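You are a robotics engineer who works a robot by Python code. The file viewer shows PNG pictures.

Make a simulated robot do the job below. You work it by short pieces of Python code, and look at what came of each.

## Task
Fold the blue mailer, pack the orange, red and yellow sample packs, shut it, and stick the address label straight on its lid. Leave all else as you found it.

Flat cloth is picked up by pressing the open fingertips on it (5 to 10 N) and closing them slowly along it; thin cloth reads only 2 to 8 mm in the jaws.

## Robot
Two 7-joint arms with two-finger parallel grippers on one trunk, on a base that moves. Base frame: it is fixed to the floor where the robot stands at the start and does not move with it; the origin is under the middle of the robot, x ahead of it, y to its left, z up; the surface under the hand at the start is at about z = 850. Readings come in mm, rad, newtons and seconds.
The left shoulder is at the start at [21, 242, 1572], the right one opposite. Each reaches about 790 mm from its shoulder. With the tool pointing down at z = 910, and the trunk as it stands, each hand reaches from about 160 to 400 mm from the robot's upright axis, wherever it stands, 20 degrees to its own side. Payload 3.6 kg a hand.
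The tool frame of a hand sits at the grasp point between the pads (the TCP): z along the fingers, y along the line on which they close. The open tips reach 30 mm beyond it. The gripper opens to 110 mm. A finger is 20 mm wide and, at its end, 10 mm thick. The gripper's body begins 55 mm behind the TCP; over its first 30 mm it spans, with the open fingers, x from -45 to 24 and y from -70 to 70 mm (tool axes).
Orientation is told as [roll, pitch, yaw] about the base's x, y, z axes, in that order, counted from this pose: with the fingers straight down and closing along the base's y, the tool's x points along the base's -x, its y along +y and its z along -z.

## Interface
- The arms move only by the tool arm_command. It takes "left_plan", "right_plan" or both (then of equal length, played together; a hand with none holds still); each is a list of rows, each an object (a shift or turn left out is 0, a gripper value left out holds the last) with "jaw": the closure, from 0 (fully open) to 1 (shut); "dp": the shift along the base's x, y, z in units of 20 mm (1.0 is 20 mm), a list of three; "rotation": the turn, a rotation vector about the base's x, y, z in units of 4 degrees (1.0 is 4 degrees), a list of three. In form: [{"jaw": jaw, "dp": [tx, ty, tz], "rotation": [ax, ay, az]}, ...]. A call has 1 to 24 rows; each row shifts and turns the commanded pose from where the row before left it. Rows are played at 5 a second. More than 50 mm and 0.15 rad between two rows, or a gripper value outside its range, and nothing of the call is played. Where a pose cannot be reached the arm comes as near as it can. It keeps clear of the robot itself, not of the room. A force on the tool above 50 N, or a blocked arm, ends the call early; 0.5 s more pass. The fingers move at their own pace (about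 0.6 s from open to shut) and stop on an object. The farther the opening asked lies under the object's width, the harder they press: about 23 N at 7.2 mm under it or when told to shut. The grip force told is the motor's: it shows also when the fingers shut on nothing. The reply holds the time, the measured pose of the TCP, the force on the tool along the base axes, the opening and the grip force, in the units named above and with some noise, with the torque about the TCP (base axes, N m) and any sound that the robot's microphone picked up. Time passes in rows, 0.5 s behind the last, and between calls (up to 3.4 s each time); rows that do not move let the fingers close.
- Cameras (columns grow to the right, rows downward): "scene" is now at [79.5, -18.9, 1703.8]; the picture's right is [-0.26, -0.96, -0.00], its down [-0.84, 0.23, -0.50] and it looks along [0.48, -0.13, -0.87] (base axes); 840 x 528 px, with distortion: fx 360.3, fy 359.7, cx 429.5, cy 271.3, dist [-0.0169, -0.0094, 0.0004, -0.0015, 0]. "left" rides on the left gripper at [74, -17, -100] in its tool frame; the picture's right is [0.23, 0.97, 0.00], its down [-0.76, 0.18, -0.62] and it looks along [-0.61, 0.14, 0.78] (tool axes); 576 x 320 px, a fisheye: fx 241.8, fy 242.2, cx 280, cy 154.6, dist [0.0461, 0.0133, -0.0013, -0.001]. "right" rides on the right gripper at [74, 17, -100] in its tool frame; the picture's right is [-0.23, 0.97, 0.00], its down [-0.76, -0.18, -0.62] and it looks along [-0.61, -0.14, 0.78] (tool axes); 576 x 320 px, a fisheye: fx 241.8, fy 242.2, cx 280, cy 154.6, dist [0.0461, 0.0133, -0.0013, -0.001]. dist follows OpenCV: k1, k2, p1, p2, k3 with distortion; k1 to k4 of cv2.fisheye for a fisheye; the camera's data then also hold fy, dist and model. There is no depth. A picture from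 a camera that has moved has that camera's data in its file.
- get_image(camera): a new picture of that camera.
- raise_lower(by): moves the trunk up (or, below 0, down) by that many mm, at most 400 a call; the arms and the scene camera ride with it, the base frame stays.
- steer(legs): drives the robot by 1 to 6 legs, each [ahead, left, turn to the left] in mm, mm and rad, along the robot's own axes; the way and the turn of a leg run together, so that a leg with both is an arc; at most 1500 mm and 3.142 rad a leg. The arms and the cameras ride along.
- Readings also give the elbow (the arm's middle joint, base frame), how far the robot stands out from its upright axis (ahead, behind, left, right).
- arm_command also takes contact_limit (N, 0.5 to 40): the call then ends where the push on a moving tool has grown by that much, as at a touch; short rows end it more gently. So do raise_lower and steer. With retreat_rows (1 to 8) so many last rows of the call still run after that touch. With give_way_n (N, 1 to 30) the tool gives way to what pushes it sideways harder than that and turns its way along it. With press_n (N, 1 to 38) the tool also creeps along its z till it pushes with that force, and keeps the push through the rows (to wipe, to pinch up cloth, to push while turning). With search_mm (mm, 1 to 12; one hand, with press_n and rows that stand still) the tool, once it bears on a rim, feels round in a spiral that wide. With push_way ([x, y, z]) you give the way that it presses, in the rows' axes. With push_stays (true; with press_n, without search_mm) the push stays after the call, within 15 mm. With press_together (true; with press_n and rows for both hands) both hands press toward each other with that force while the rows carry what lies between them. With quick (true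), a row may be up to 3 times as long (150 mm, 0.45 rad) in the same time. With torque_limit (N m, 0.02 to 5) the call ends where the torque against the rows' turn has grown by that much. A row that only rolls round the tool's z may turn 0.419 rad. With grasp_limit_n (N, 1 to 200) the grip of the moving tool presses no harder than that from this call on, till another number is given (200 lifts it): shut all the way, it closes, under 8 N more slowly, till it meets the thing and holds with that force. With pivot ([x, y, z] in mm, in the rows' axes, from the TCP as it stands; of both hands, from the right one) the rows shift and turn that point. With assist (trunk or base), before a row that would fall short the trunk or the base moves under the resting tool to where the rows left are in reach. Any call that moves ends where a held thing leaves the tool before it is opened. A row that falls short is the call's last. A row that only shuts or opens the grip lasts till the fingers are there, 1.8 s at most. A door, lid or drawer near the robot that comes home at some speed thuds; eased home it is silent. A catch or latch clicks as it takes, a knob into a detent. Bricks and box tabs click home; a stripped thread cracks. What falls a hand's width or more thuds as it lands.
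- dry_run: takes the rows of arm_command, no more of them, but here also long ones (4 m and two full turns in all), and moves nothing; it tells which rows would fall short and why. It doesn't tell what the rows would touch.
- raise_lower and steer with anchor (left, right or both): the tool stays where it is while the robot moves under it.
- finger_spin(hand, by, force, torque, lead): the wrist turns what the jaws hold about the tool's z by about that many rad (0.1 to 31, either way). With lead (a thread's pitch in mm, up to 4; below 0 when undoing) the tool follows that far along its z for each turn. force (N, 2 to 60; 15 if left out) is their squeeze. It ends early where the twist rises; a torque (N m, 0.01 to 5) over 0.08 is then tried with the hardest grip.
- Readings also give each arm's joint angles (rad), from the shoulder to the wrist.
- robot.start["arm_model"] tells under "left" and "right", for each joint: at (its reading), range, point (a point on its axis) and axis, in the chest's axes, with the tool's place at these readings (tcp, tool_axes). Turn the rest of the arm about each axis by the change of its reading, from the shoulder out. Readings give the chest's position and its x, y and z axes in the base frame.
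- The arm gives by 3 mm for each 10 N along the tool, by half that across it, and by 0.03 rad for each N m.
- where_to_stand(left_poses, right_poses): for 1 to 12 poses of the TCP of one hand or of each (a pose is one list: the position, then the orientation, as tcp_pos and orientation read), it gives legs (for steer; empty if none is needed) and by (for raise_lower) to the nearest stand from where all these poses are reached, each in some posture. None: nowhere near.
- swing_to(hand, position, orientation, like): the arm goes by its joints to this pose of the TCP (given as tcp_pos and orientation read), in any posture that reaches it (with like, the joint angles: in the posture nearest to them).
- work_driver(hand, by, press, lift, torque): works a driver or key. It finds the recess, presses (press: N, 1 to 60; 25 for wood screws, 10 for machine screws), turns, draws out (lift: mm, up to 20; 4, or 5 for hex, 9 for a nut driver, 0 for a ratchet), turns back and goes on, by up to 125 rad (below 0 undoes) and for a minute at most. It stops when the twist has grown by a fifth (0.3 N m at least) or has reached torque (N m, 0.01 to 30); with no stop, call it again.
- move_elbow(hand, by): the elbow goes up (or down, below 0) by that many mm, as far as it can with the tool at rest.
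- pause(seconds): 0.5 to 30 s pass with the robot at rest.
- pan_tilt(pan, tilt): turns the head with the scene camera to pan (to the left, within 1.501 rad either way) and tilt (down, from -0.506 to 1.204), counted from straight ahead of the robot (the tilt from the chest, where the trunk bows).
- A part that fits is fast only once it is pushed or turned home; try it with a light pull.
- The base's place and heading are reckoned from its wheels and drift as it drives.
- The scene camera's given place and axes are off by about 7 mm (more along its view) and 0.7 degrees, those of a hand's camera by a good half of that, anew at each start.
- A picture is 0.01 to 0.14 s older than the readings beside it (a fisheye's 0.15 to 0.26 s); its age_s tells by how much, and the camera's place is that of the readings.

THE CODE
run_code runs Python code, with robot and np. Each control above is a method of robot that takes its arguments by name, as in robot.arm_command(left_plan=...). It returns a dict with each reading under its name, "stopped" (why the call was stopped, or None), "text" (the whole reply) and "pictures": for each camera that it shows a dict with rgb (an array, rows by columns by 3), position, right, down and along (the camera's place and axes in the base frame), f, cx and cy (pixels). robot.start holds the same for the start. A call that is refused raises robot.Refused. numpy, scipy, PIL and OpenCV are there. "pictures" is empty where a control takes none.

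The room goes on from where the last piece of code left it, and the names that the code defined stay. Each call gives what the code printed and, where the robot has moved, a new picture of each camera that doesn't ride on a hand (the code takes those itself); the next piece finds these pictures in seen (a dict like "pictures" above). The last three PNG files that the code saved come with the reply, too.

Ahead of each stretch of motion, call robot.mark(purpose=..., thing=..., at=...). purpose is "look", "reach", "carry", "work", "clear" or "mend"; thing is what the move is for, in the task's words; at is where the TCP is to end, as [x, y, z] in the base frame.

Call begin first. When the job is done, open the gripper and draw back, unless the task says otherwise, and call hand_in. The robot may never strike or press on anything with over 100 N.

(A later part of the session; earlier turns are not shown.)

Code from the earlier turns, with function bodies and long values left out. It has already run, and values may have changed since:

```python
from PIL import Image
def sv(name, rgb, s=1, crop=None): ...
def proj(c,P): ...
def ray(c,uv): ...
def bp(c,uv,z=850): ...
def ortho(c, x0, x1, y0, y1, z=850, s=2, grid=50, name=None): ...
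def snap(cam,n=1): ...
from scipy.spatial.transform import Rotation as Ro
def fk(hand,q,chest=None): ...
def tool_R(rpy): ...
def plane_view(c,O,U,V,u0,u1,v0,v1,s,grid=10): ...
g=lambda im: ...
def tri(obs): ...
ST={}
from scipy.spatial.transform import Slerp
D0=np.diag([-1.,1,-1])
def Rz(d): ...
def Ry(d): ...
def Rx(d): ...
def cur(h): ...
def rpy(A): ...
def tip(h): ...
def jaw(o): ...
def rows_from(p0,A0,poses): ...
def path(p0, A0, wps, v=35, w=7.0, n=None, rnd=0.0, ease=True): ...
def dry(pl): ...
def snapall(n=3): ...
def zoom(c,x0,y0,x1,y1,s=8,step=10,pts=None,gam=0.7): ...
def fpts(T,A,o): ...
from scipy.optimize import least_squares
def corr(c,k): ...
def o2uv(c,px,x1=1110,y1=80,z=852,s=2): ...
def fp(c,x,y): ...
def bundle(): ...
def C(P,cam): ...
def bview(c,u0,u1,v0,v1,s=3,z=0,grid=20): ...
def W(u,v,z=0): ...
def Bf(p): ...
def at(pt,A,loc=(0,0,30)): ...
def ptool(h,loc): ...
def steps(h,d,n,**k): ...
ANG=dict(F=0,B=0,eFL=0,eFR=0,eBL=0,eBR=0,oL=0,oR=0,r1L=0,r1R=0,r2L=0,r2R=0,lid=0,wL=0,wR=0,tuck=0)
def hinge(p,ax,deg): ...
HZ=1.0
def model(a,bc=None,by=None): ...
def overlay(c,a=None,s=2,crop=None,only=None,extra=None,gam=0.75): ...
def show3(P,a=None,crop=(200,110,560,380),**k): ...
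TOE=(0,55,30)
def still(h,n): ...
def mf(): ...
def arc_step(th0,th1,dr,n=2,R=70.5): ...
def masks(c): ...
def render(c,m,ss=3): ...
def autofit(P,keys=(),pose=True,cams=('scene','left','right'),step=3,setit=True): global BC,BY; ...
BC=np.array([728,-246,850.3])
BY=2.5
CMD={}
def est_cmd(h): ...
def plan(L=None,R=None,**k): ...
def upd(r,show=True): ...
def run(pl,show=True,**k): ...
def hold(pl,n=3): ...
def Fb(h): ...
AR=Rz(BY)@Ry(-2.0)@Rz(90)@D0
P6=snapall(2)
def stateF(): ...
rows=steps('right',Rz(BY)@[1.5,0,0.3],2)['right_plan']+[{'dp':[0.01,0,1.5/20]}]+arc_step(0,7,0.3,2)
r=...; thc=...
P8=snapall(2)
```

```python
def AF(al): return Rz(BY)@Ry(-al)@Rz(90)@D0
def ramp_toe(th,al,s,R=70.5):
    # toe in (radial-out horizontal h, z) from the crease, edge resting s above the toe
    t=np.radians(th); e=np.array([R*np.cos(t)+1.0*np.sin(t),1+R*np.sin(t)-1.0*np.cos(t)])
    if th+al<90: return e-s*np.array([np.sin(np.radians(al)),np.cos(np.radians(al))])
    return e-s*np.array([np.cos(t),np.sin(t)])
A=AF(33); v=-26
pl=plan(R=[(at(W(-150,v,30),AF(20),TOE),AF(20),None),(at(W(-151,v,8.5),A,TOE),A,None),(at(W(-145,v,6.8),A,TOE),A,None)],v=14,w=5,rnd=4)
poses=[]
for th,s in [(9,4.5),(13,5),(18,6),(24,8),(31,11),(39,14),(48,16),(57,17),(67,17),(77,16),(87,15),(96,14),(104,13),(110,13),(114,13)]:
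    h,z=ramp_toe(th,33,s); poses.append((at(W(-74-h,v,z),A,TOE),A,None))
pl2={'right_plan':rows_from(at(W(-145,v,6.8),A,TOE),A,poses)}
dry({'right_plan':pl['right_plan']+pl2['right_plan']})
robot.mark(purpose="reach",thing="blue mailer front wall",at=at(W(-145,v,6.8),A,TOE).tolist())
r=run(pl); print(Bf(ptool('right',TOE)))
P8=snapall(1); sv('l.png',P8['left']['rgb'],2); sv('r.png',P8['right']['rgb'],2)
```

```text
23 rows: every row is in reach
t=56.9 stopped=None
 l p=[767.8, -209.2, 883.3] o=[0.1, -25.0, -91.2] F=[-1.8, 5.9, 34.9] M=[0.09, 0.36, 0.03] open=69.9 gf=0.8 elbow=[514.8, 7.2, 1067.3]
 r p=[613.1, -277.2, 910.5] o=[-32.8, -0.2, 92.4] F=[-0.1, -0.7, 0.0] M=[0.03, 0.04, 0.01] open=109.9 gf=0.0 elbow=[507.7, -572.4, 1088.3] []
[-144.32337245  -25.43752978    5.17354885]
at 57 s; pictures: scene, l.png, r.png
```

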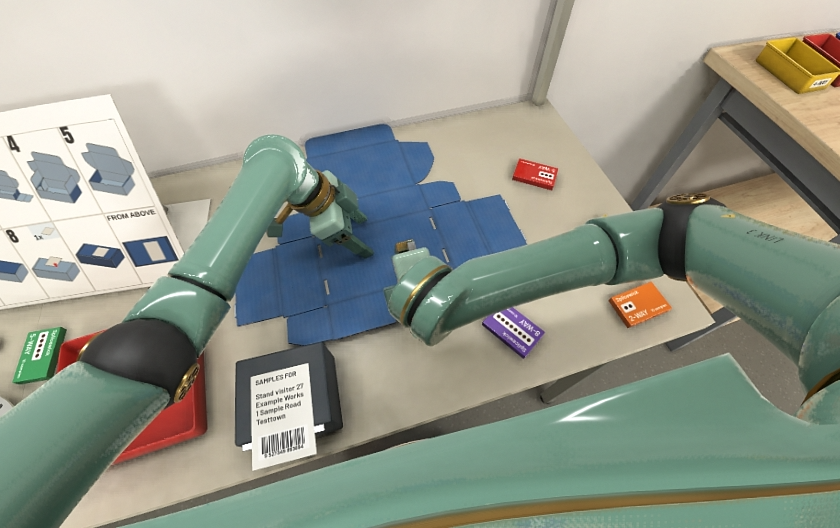

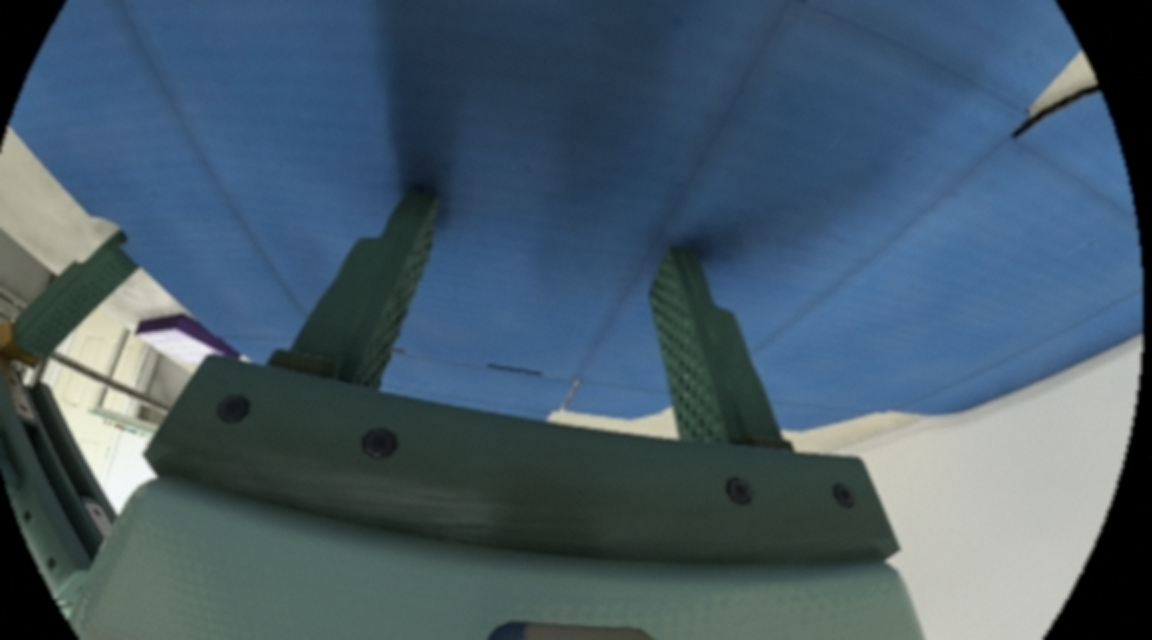

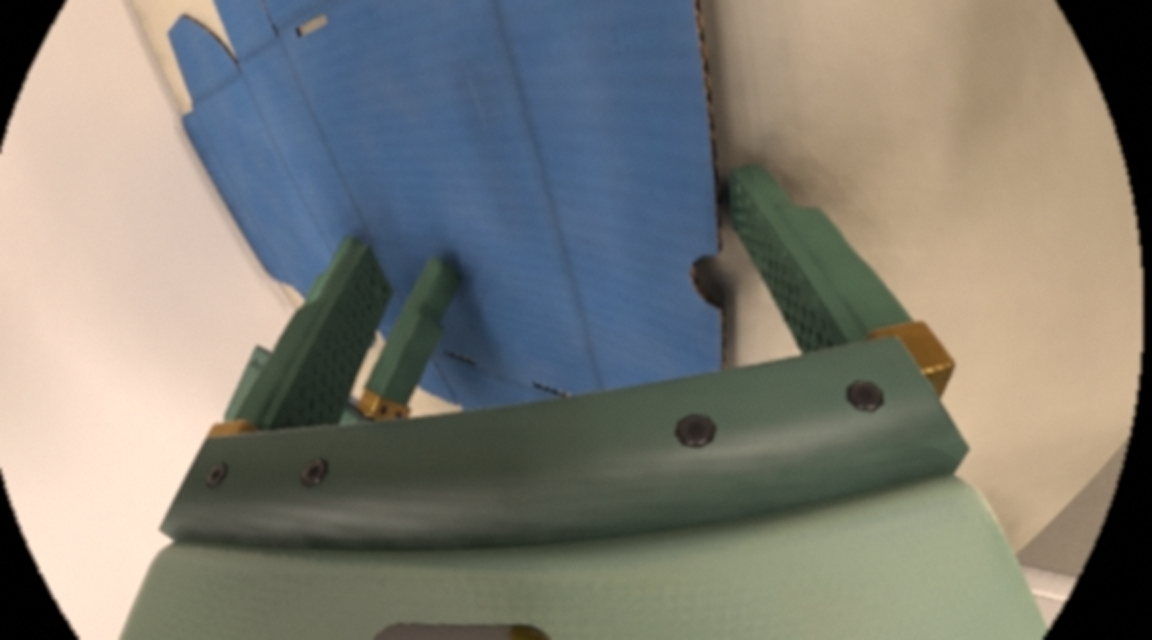

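```python
poses=[]
for th,s in [(8.5,4.5),(12,5),(17,6),(24,8),(31,11),(39,14),(48,16),(57,17),(67,17),(77,16),(87,15),(96,14),(104,13),(110,13),(114,13)]:
    h,z=ramp_toe(th,33,s,R=68.5 if th<50 else 70.5); poses.append((at(W(-74-h,v,z),A,TOE),A,None))
pl2={'right_plan':rows_from(*CMD['right'],poses)}
robot.mark(purpose="work",thing="blue mailer front wall",at=poses[-1][0].tolist())
r=run(hold(pl2,2)); print(Bf(ptool('right',TOE)))
P9=snapall(2); ANG['F']=110; show3(P9)
```

```text
t=60.5 stopped=None
 l p=[767.8, -209.2, 883.3] o=[0.1, -25.0, -91.2] F=[-0.97, 6.79, 34.68] M=[0.08, 0.35, 0.0] open=69.9 gf=0.8 elbow=[514.1, 5.4, 1068.3]
 r p=[704.6, -273.9, 959.0] o=[-32.6, -0.1, 92.5] F=[-4.33, -0.83, -0.6] M=[-0.06, 0.19, 0.05] open=109.9 gf=0.0 elbow=[540.0, -561.0, 1124.3] []
[-52.9847219  -26.0196291   53.79346093]
at 61 s; pictures: scene, s.png, l.png, r.png
```

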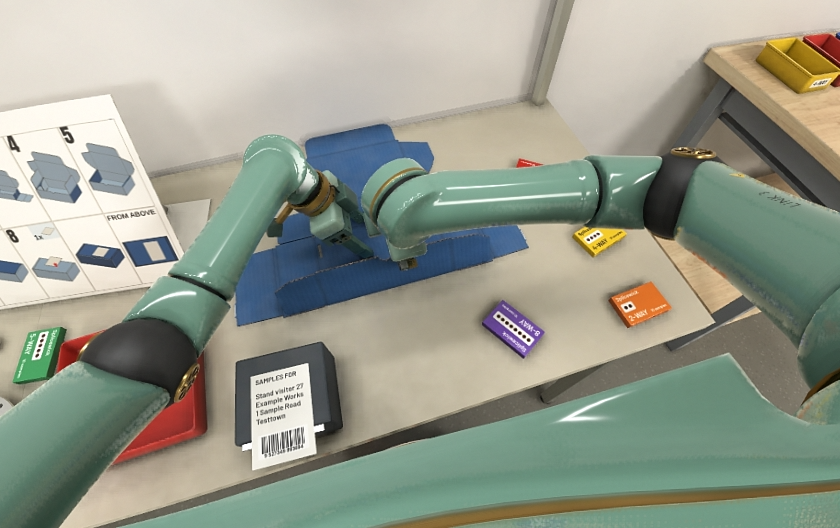

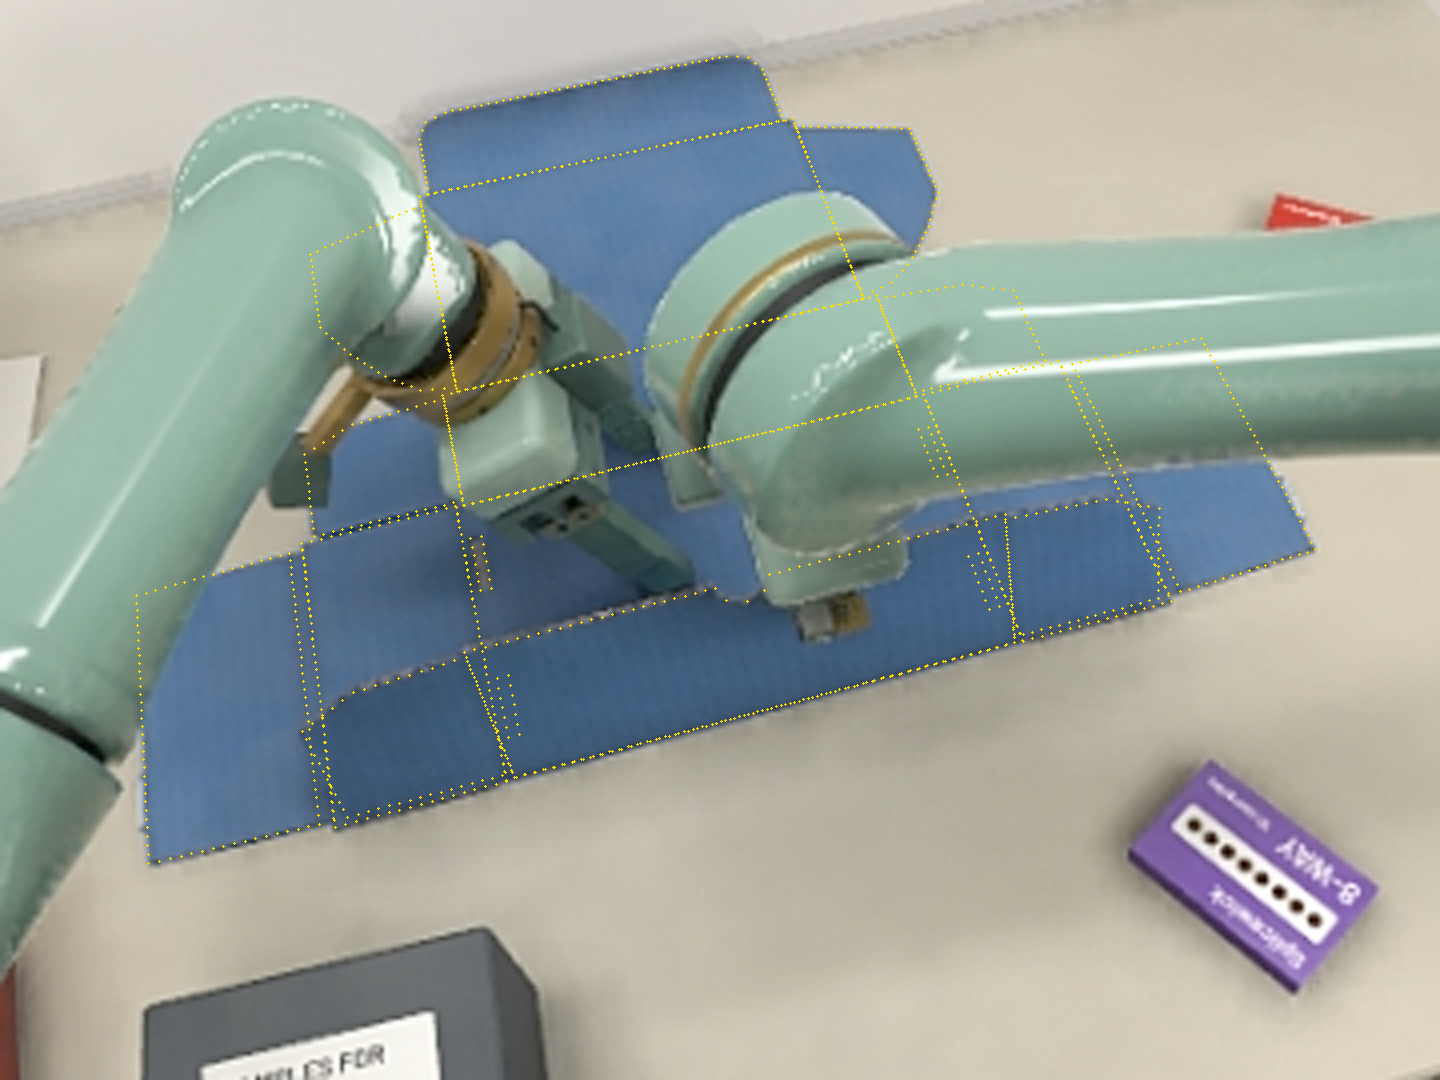

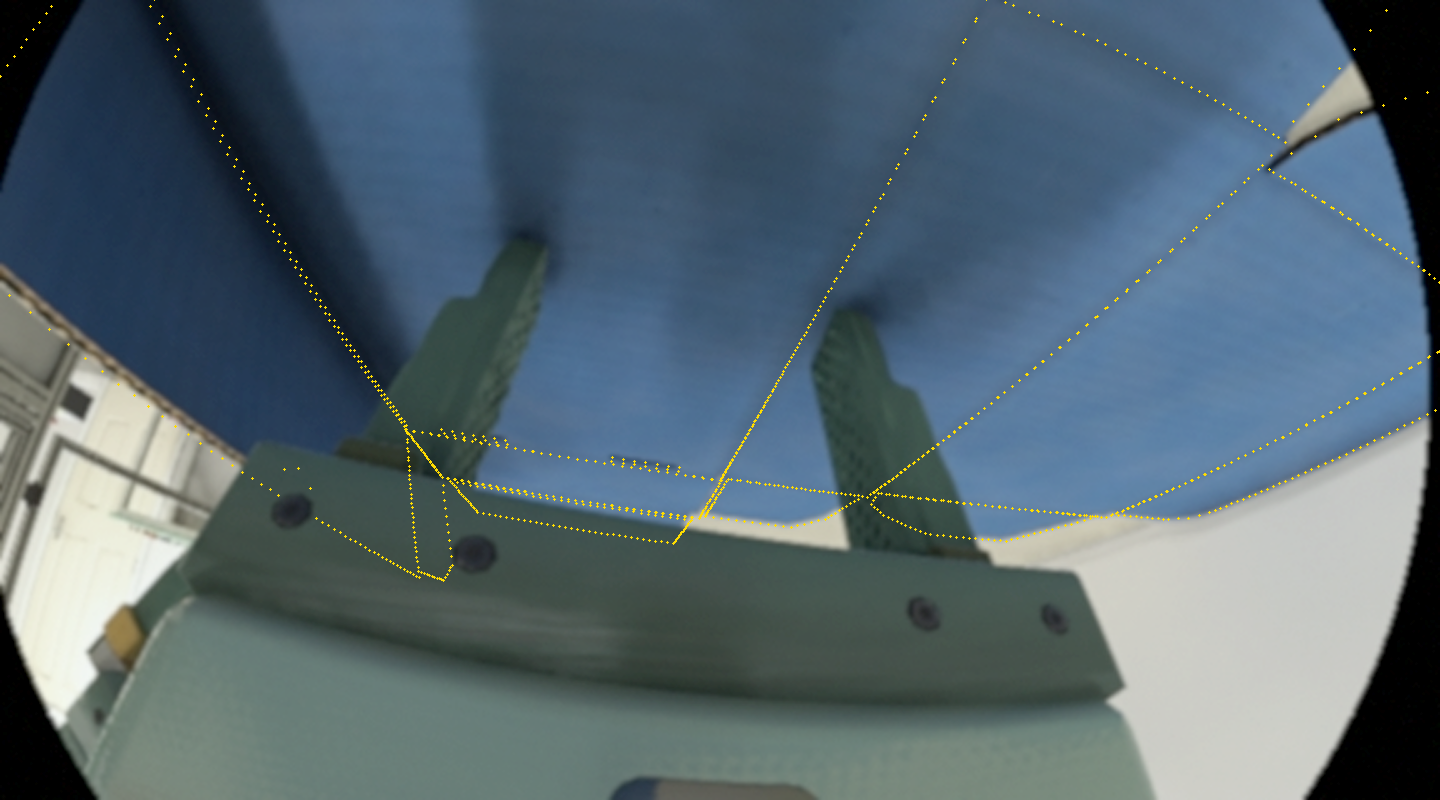

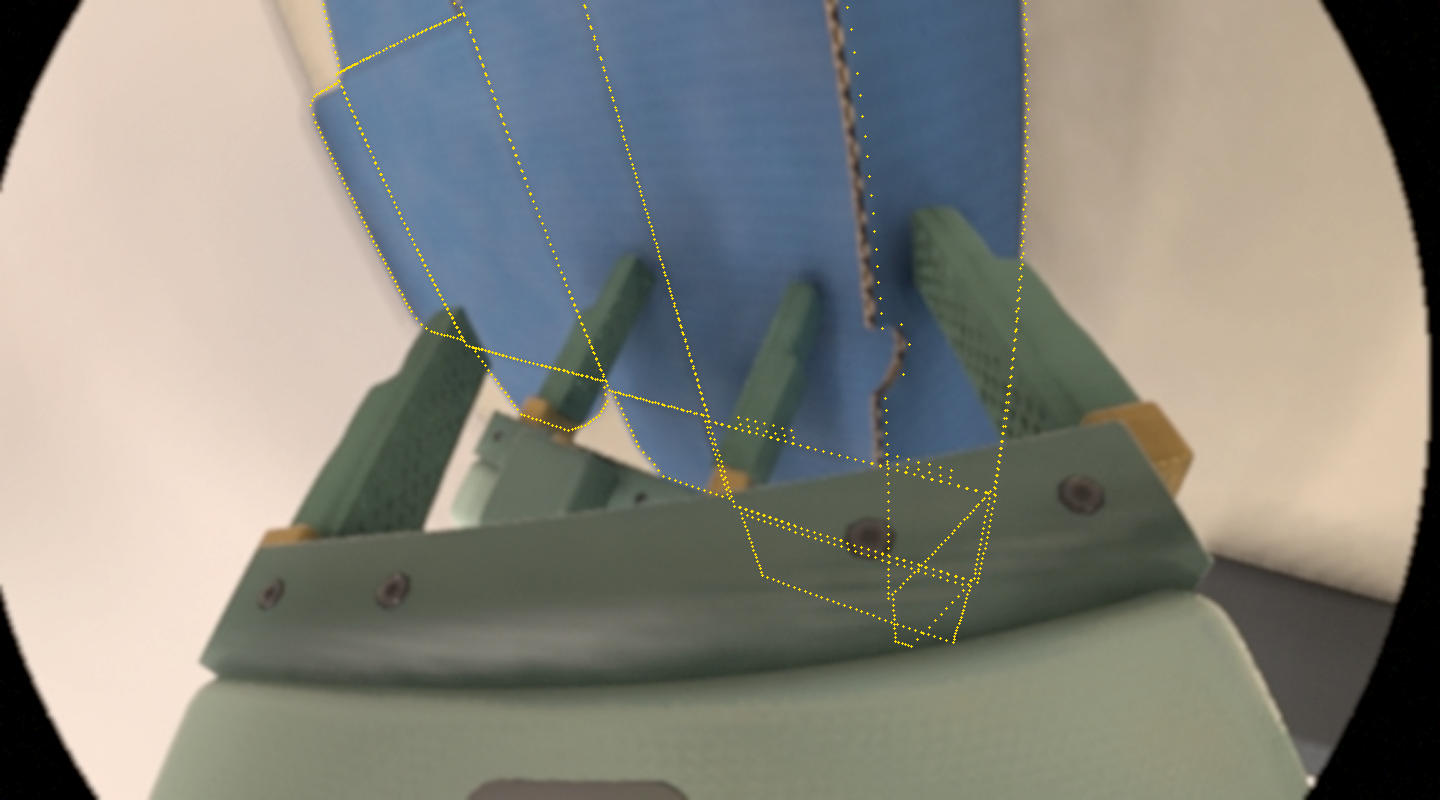

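```python
poses=[]
for th,s in [(108,13),(98,13),(88,13),(79,13),(73,13)]:
    h,z=ramp_toe(th,33,s); poses.append((at(W(-74-h,v,z),A,TOE),A,None))
robot.mark(purpose="clear",thing="blue mailer front wall",at=poses[-1][0].tolist())
r=run(hold({'right_plan':rows_from(*CMD['right'],poses)},2)); print(Bf(ptool('right',TOE)))
P9=snapall(2); ANG['F']=88; show3(P9)
```

```text
t=62.0 stopped=None
 l p=[767.8, -209.2, 883.3] o=[0.1, -25.0, -91.2] F=[-2.67, 6.44, 35.43] M=[0.05, 0.32, 0.04] open=69.9 gf=0.4 elbow=[516.1, 3.5, 1068.6]
 r p=[665.7, -274.4, 962.2] o=[-33.0, -0.1, 92.3] F=[-0.6, -0.51, -0.2] M=[0.0, 0.03, -0.02] open=109.9 gf=0.0 elbow=[532.3, -567.2, 1116.1] []
[-91.48733025 -24.83912698  56.78361469]
at 62 s; pictures: scene, s.png, l.png, r.png
```

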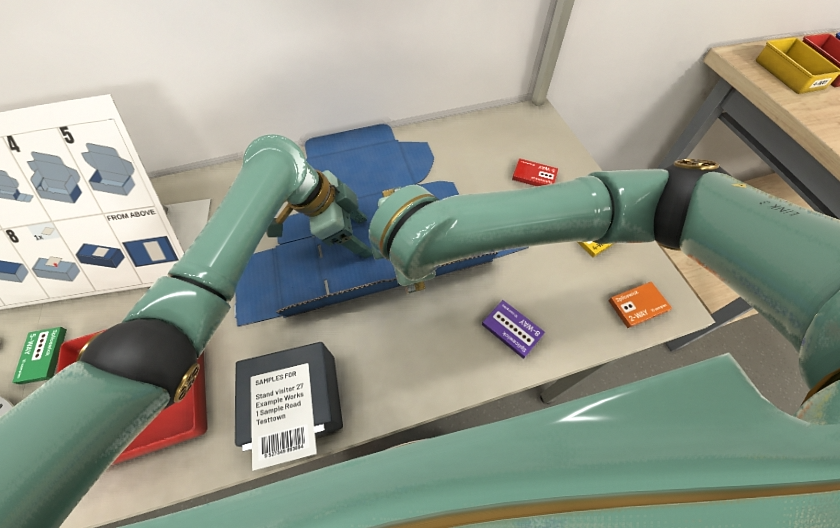

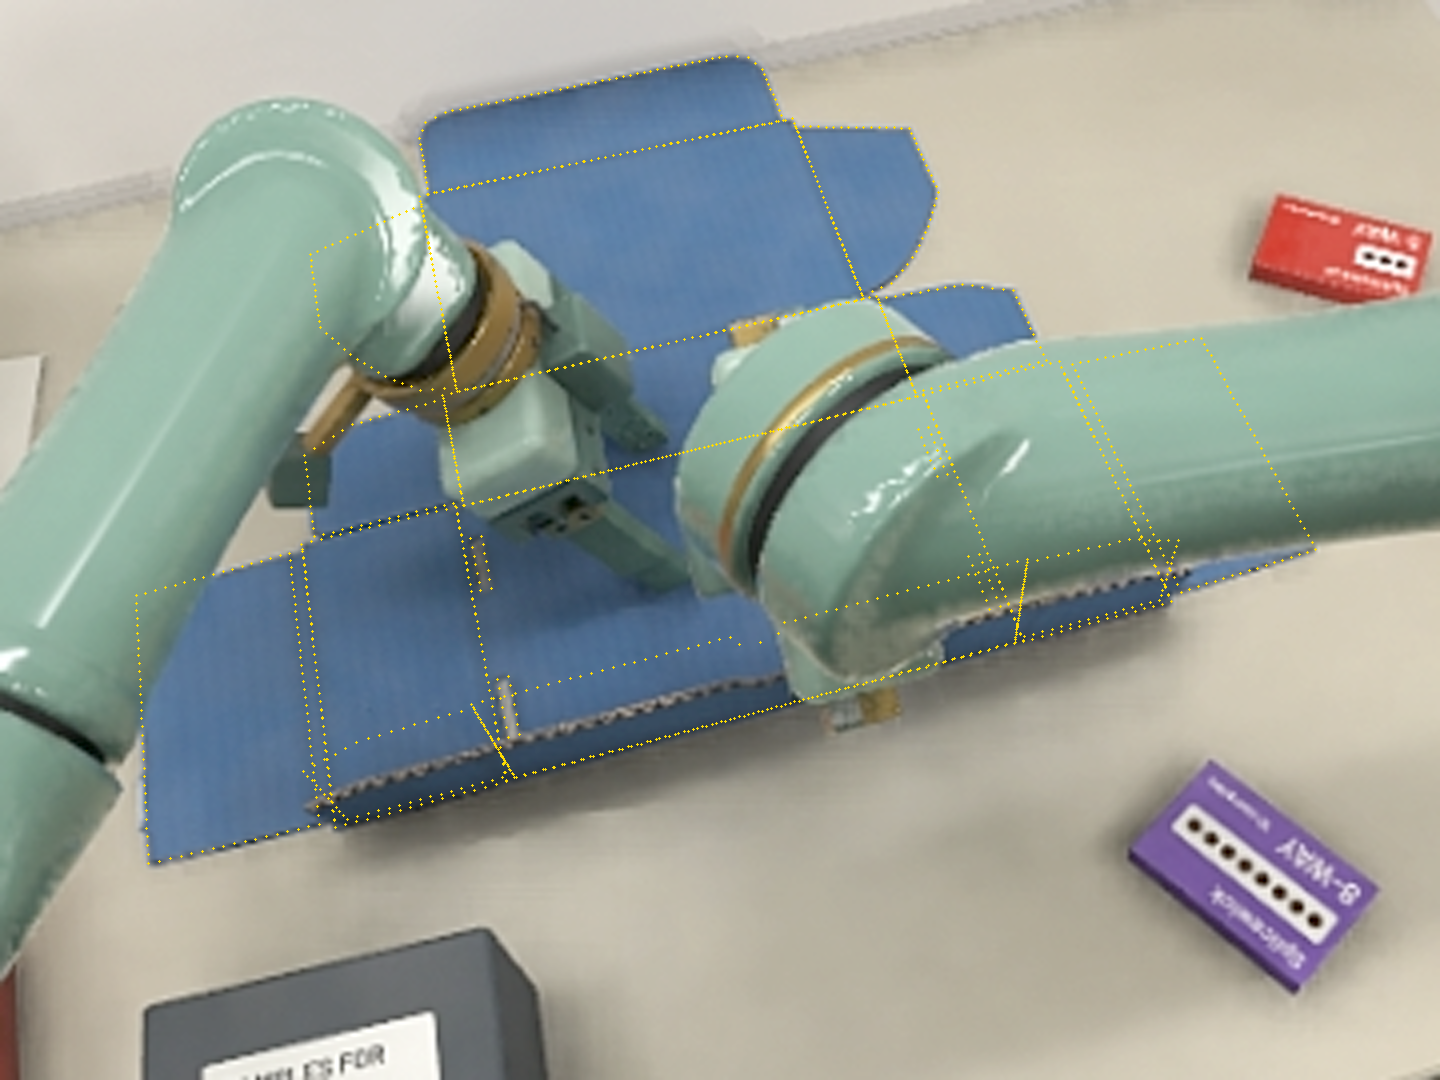

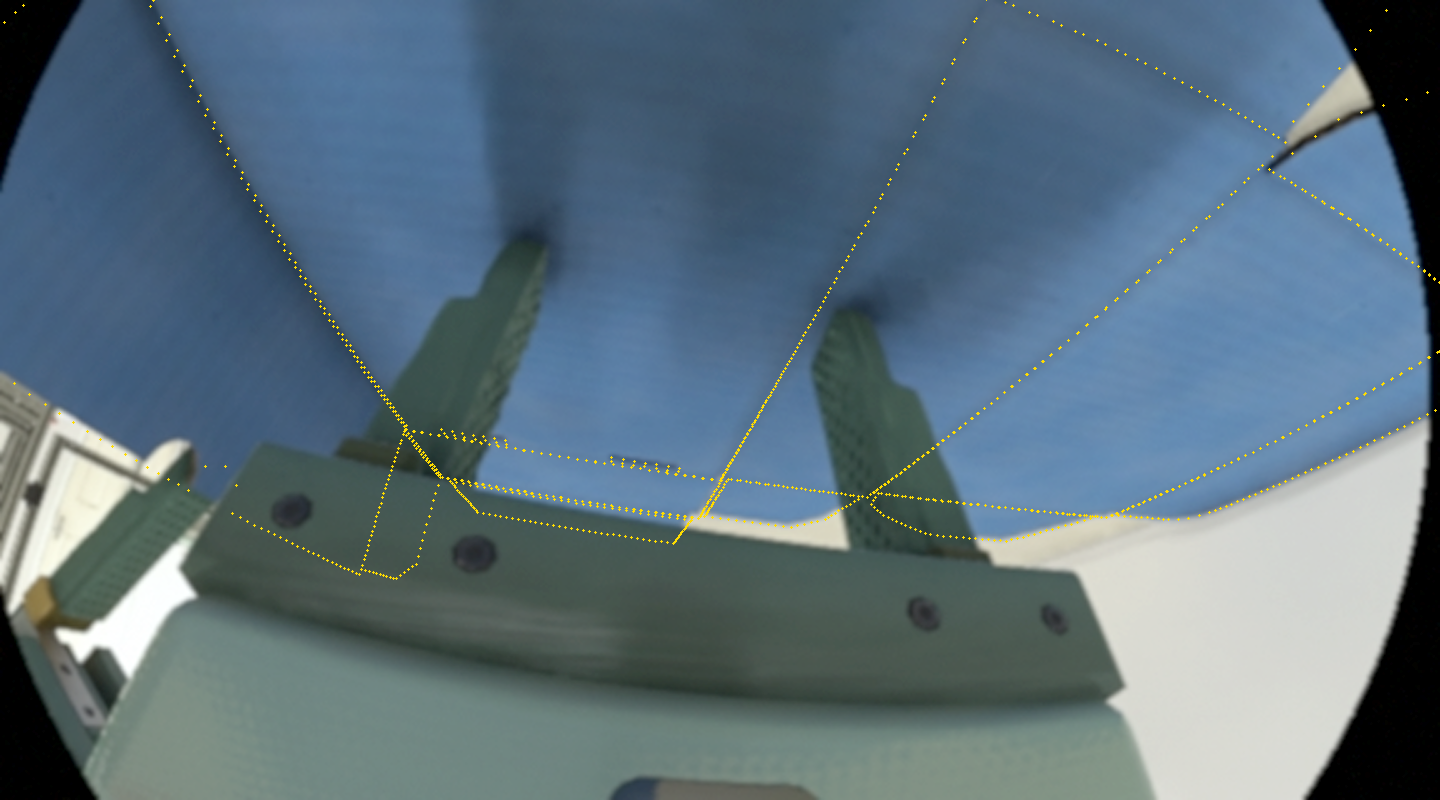

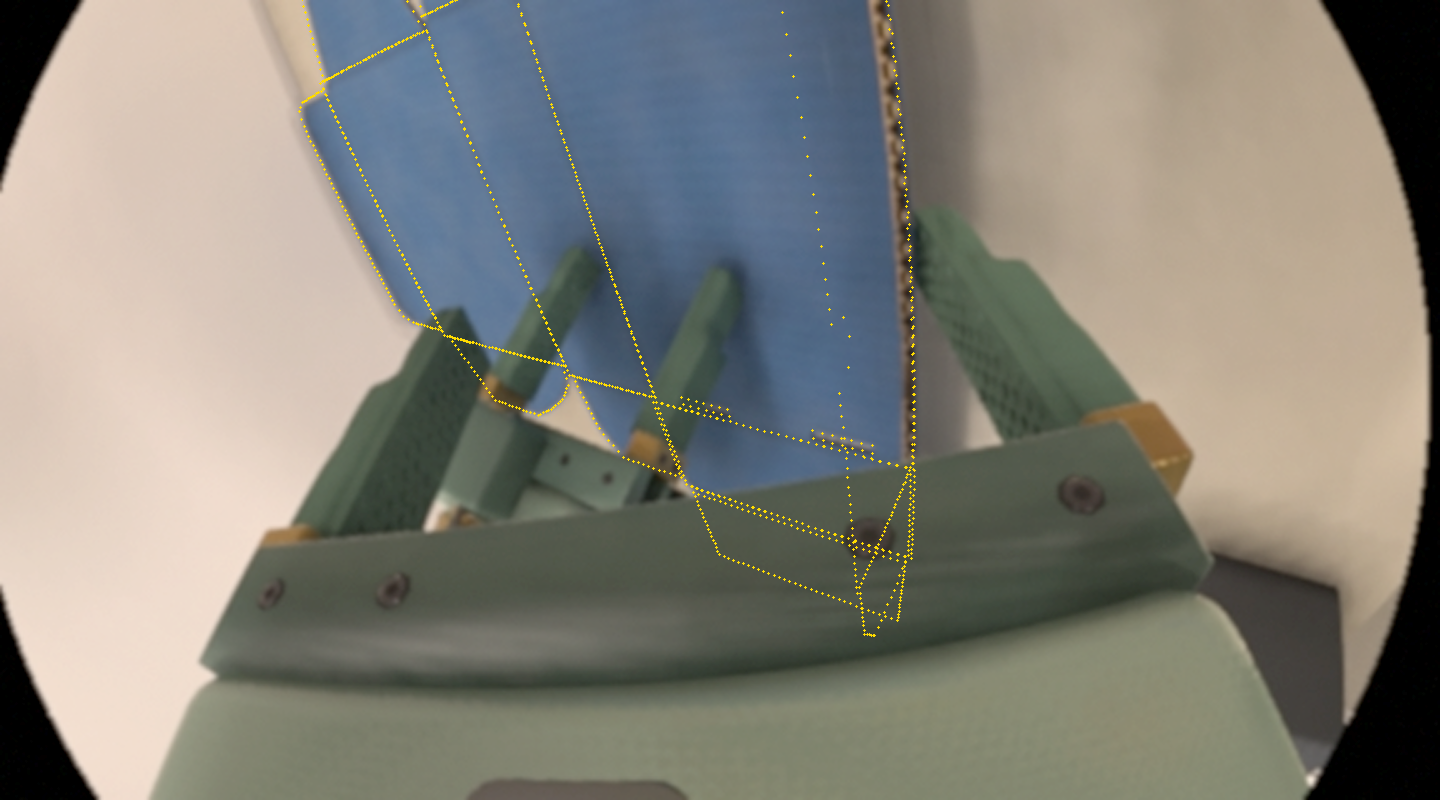

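```python
def arcF(l):
    out=[]
    for th,s in l:
        h,z=ramp_toe(th,33,s); out.append((at(W(-74-h,v,z),A,TOE),A,None))
    return out
poses=arcF([(80,13),(92,13),(104,13),(116,13),(127,13),(136,13),(142,13)])
pl={'right_plan':rows_from(*CMD['right'],poses)}; dry(pl)
robot.mark(purpose="work",thing="blue mailer front wall",at=poses[-1][0].tolist())
r=run(hold(pl,3)); print(Bf(ptool('right',TOE)))
Pa=snapall(1)
poses=arcF([(135,13),(122,13),(108,13),(94,13),(82,13),(75,13)])
robot.mark(purpose="clear",thing="blue mailer front wall",at=poses[-1][0].tolist())
r=run({'right_plan':rows_from(*CMD['right'],poses)}); print(Bf(ptool('right',TOE)))
P9=snapall(2); ANG['F']=88; show3(P9)
```

```text
7 rows: every row is in reach
t=64.1 stopped=None
 l p=[767.8, -209.2, 883.3] o=[0.1, -25.0, -91.2] F=[0.78, 5.93, 33.86] M=[0.07, 0.36, 0.0] open=69.9 gf=0.3 elbow=[516.2, 5.5, 1067.9]
 r p=[725.2, -274.4, 944.2] o=[-32.4, -0.2, 92.4] F=[-5.82, -0.86, 5.77] M=[-0.01, 0.46, -0.04] open=109.9 gf=0.1 elbow=[540.4, -553.0, 1123.5] []
[-32.64182955 -27.22169783  39.11491039]
t=65.8 stopped=None
 l p=[767.8, -209.2, 883.3] o=[0.1, -25.0, -91.2] F=[-2.0, 5.9, 35.4] M=[0.07, 0.35, 0.03] open=69.9 gf=0.6 elbow=[514.9, 2.8, 1069.0]
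 r p=[667.2, -275.1, 961.5] o=[-33.1, -0.1, 92.4] F=[-0.2, -0.9, -0.3] M=[-0.04, 0.0, 0.0] open=109.9 gf=0.1 elbow=[530.3, -566.9, 1115.2] []
[-89.90700682 -25.62946044  56.02415422]
at 66 s; pictures: scene, s.png, l.png, r.png
```

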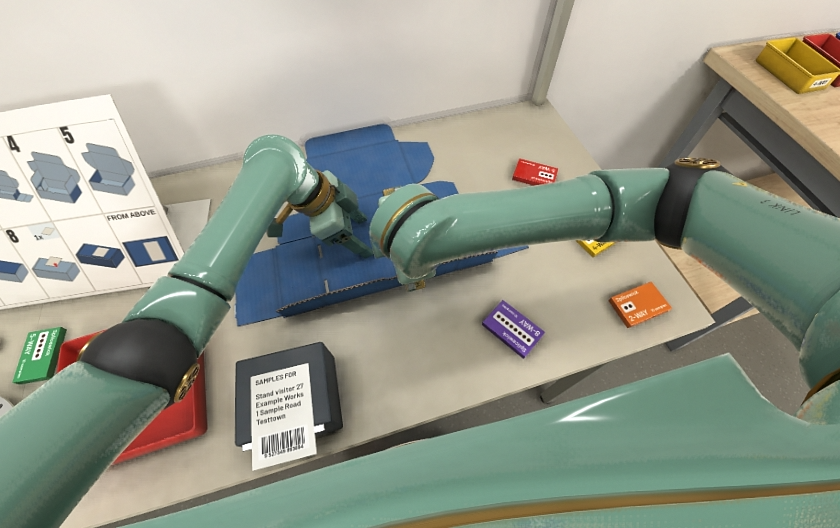

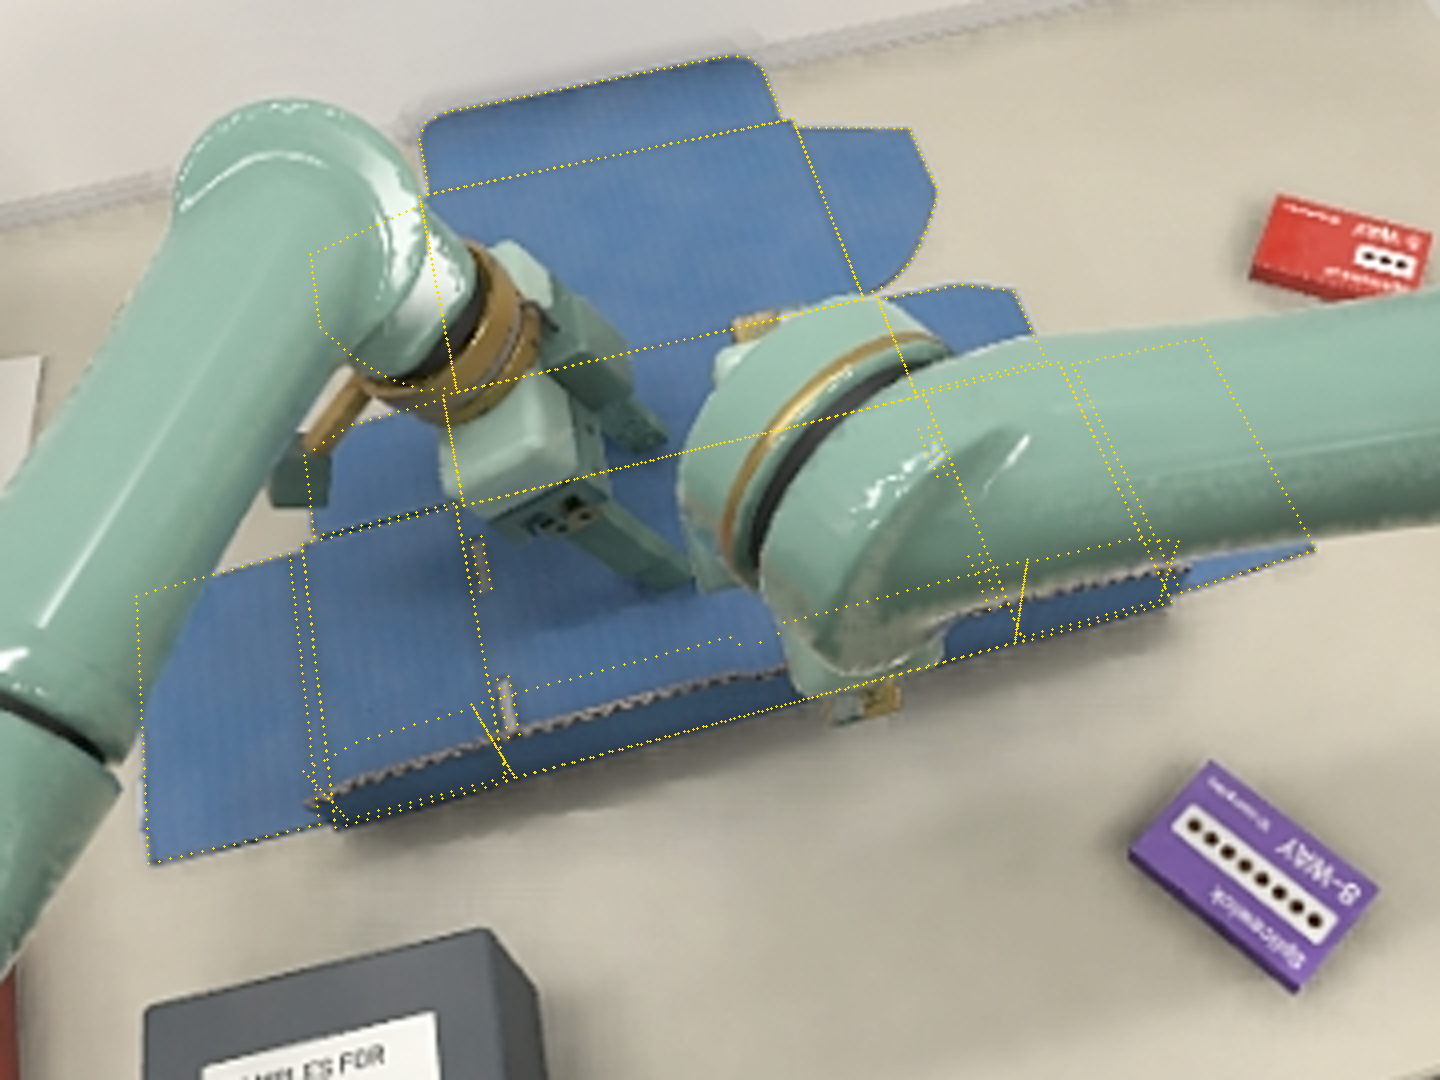

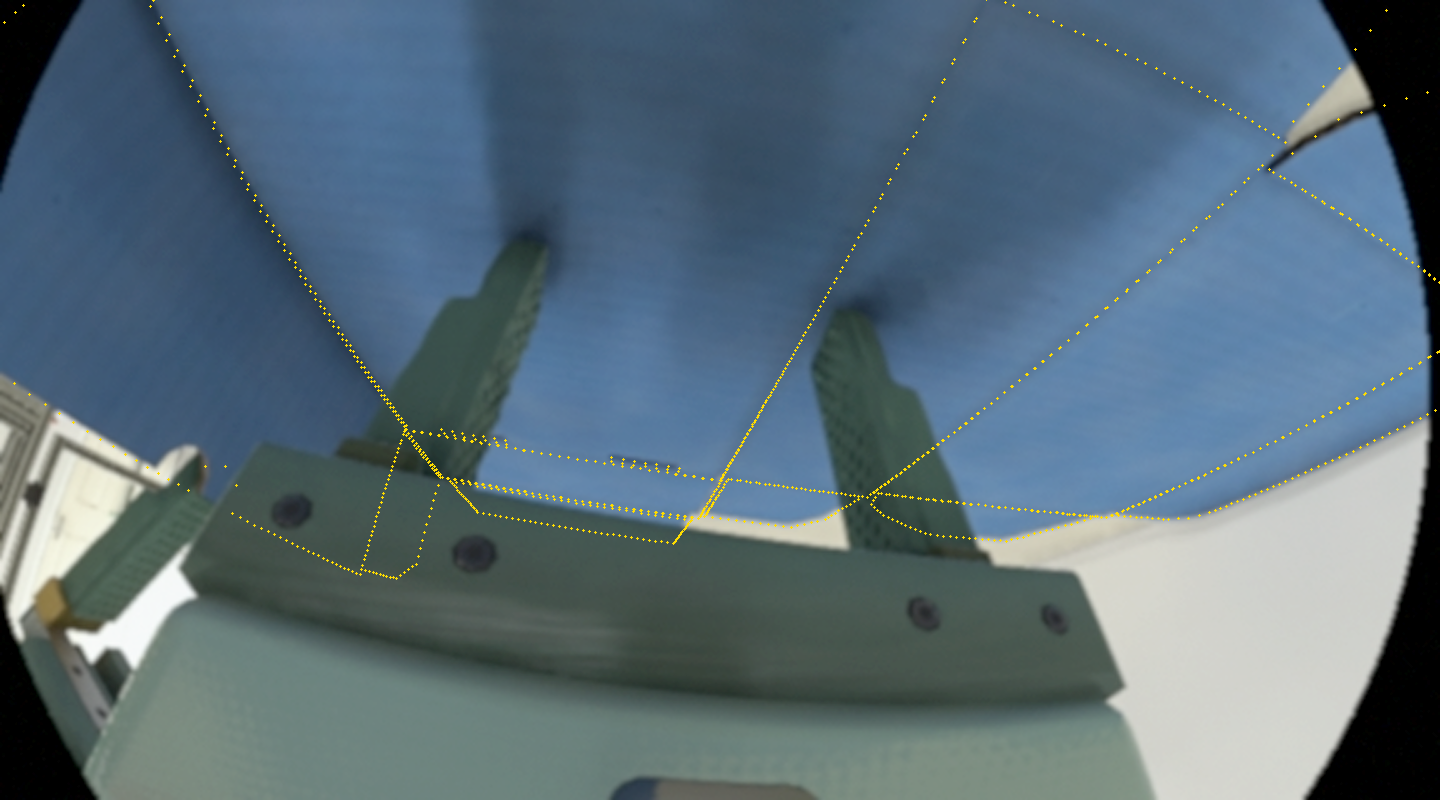

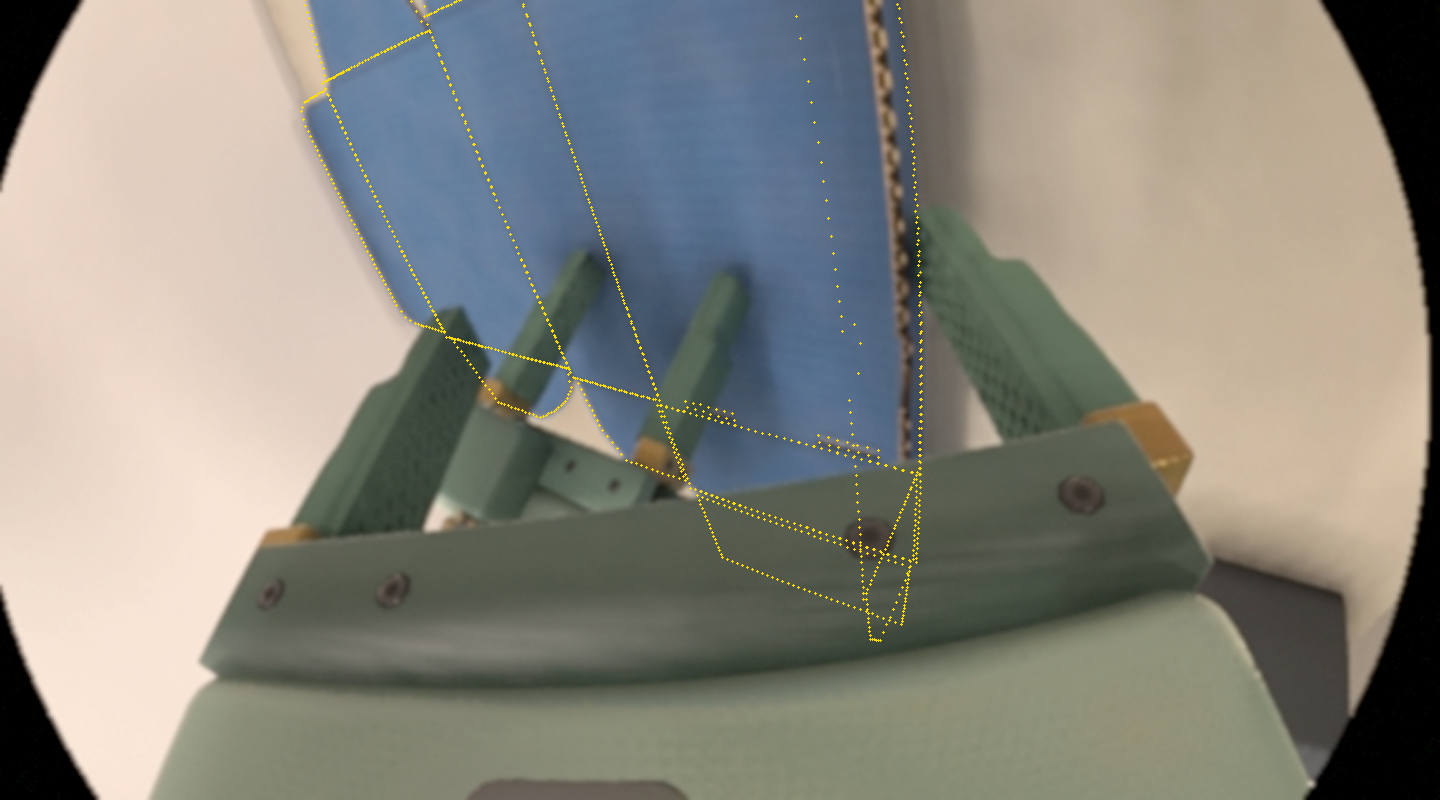

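```python
pR=at(W(-128,-45,70),AF(25),TOE)
robot.mark(purpose="clear",thing="blue mailer front wall",at=pR.tolist())
r=run(plan(R=[(at(W(-118,-28,56),A,TOE),A,None),(pR,AF(25),None)],v=16,rnd=6))
P9=snapall(2)
def fitpts(P,obs,keys,pose=False,setit=True):
    # obs: (cam, uv, panel, (u,v)) point, or (cam, uv, panel, (u0,v0),(u1,v1)) point on a line
    global BC,BY
    def un(x):
        a=dict(ANG); a.update(dict(zip(keys,x[3 if pose else 0:])))
        return (a,np.array([x[0],x[1],BC[2]]),x[2]) if pose else (a,BC,BY)
    def res(x):
        model(*un(x)); r=[]
        for o in obs:
            c=C(P,o[0]); M=model.TM[o[2]]; Q=np.array([(M@[q[0],q[1],HZ,1])[:3] for q in o[3:]])
            if len(Q)==1: r+=list(proj(c,Q)[0]-o[1])
            else:
                n=np.cross(Q[0]-c['position'],Q[1]-c['position']); r.append(c['f']*(n/np.linalg.norm(n))@ray(c,[o[1]])[0])
        return np.array(r)
    s=least_squares(res,([BC[0],BC[1],BY] if pose else [])+[ANG[k] for k in keys]); a,bc,by=un(s.x)
    print('fit',np.round(bc,1),round(by,2),{k:round(float(a[k]),1) for k in keys},s.fun.round(1))
    if setit: ANG.update(a); BC,BY=bc,by
ANG['F']=68; show3(P9)
```

```text
t=67.1 stopped=None
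 l p=[767.8, -209.3, 883.3] o=[0.1, -25.0, -91.2] F=[-1.8, 5.4, 34.9] M=[0.06, 0.37, 0.05] open=69.9 gf=1.0 elbow=[514.3, 7.4, 1070.1]
 r p=[637.8, -296.3, 969.9] o=[-24.9, 0.1, 92.5] F=[-0.4, 0.5, -1.2] M=[-0.01, 0.02, 0.01] open=109.9 gf=0.0 elbow=[527.2, -586.2, 1120.8] []
at 67 s; pictures: scene, s.png, l.png, r.png
```

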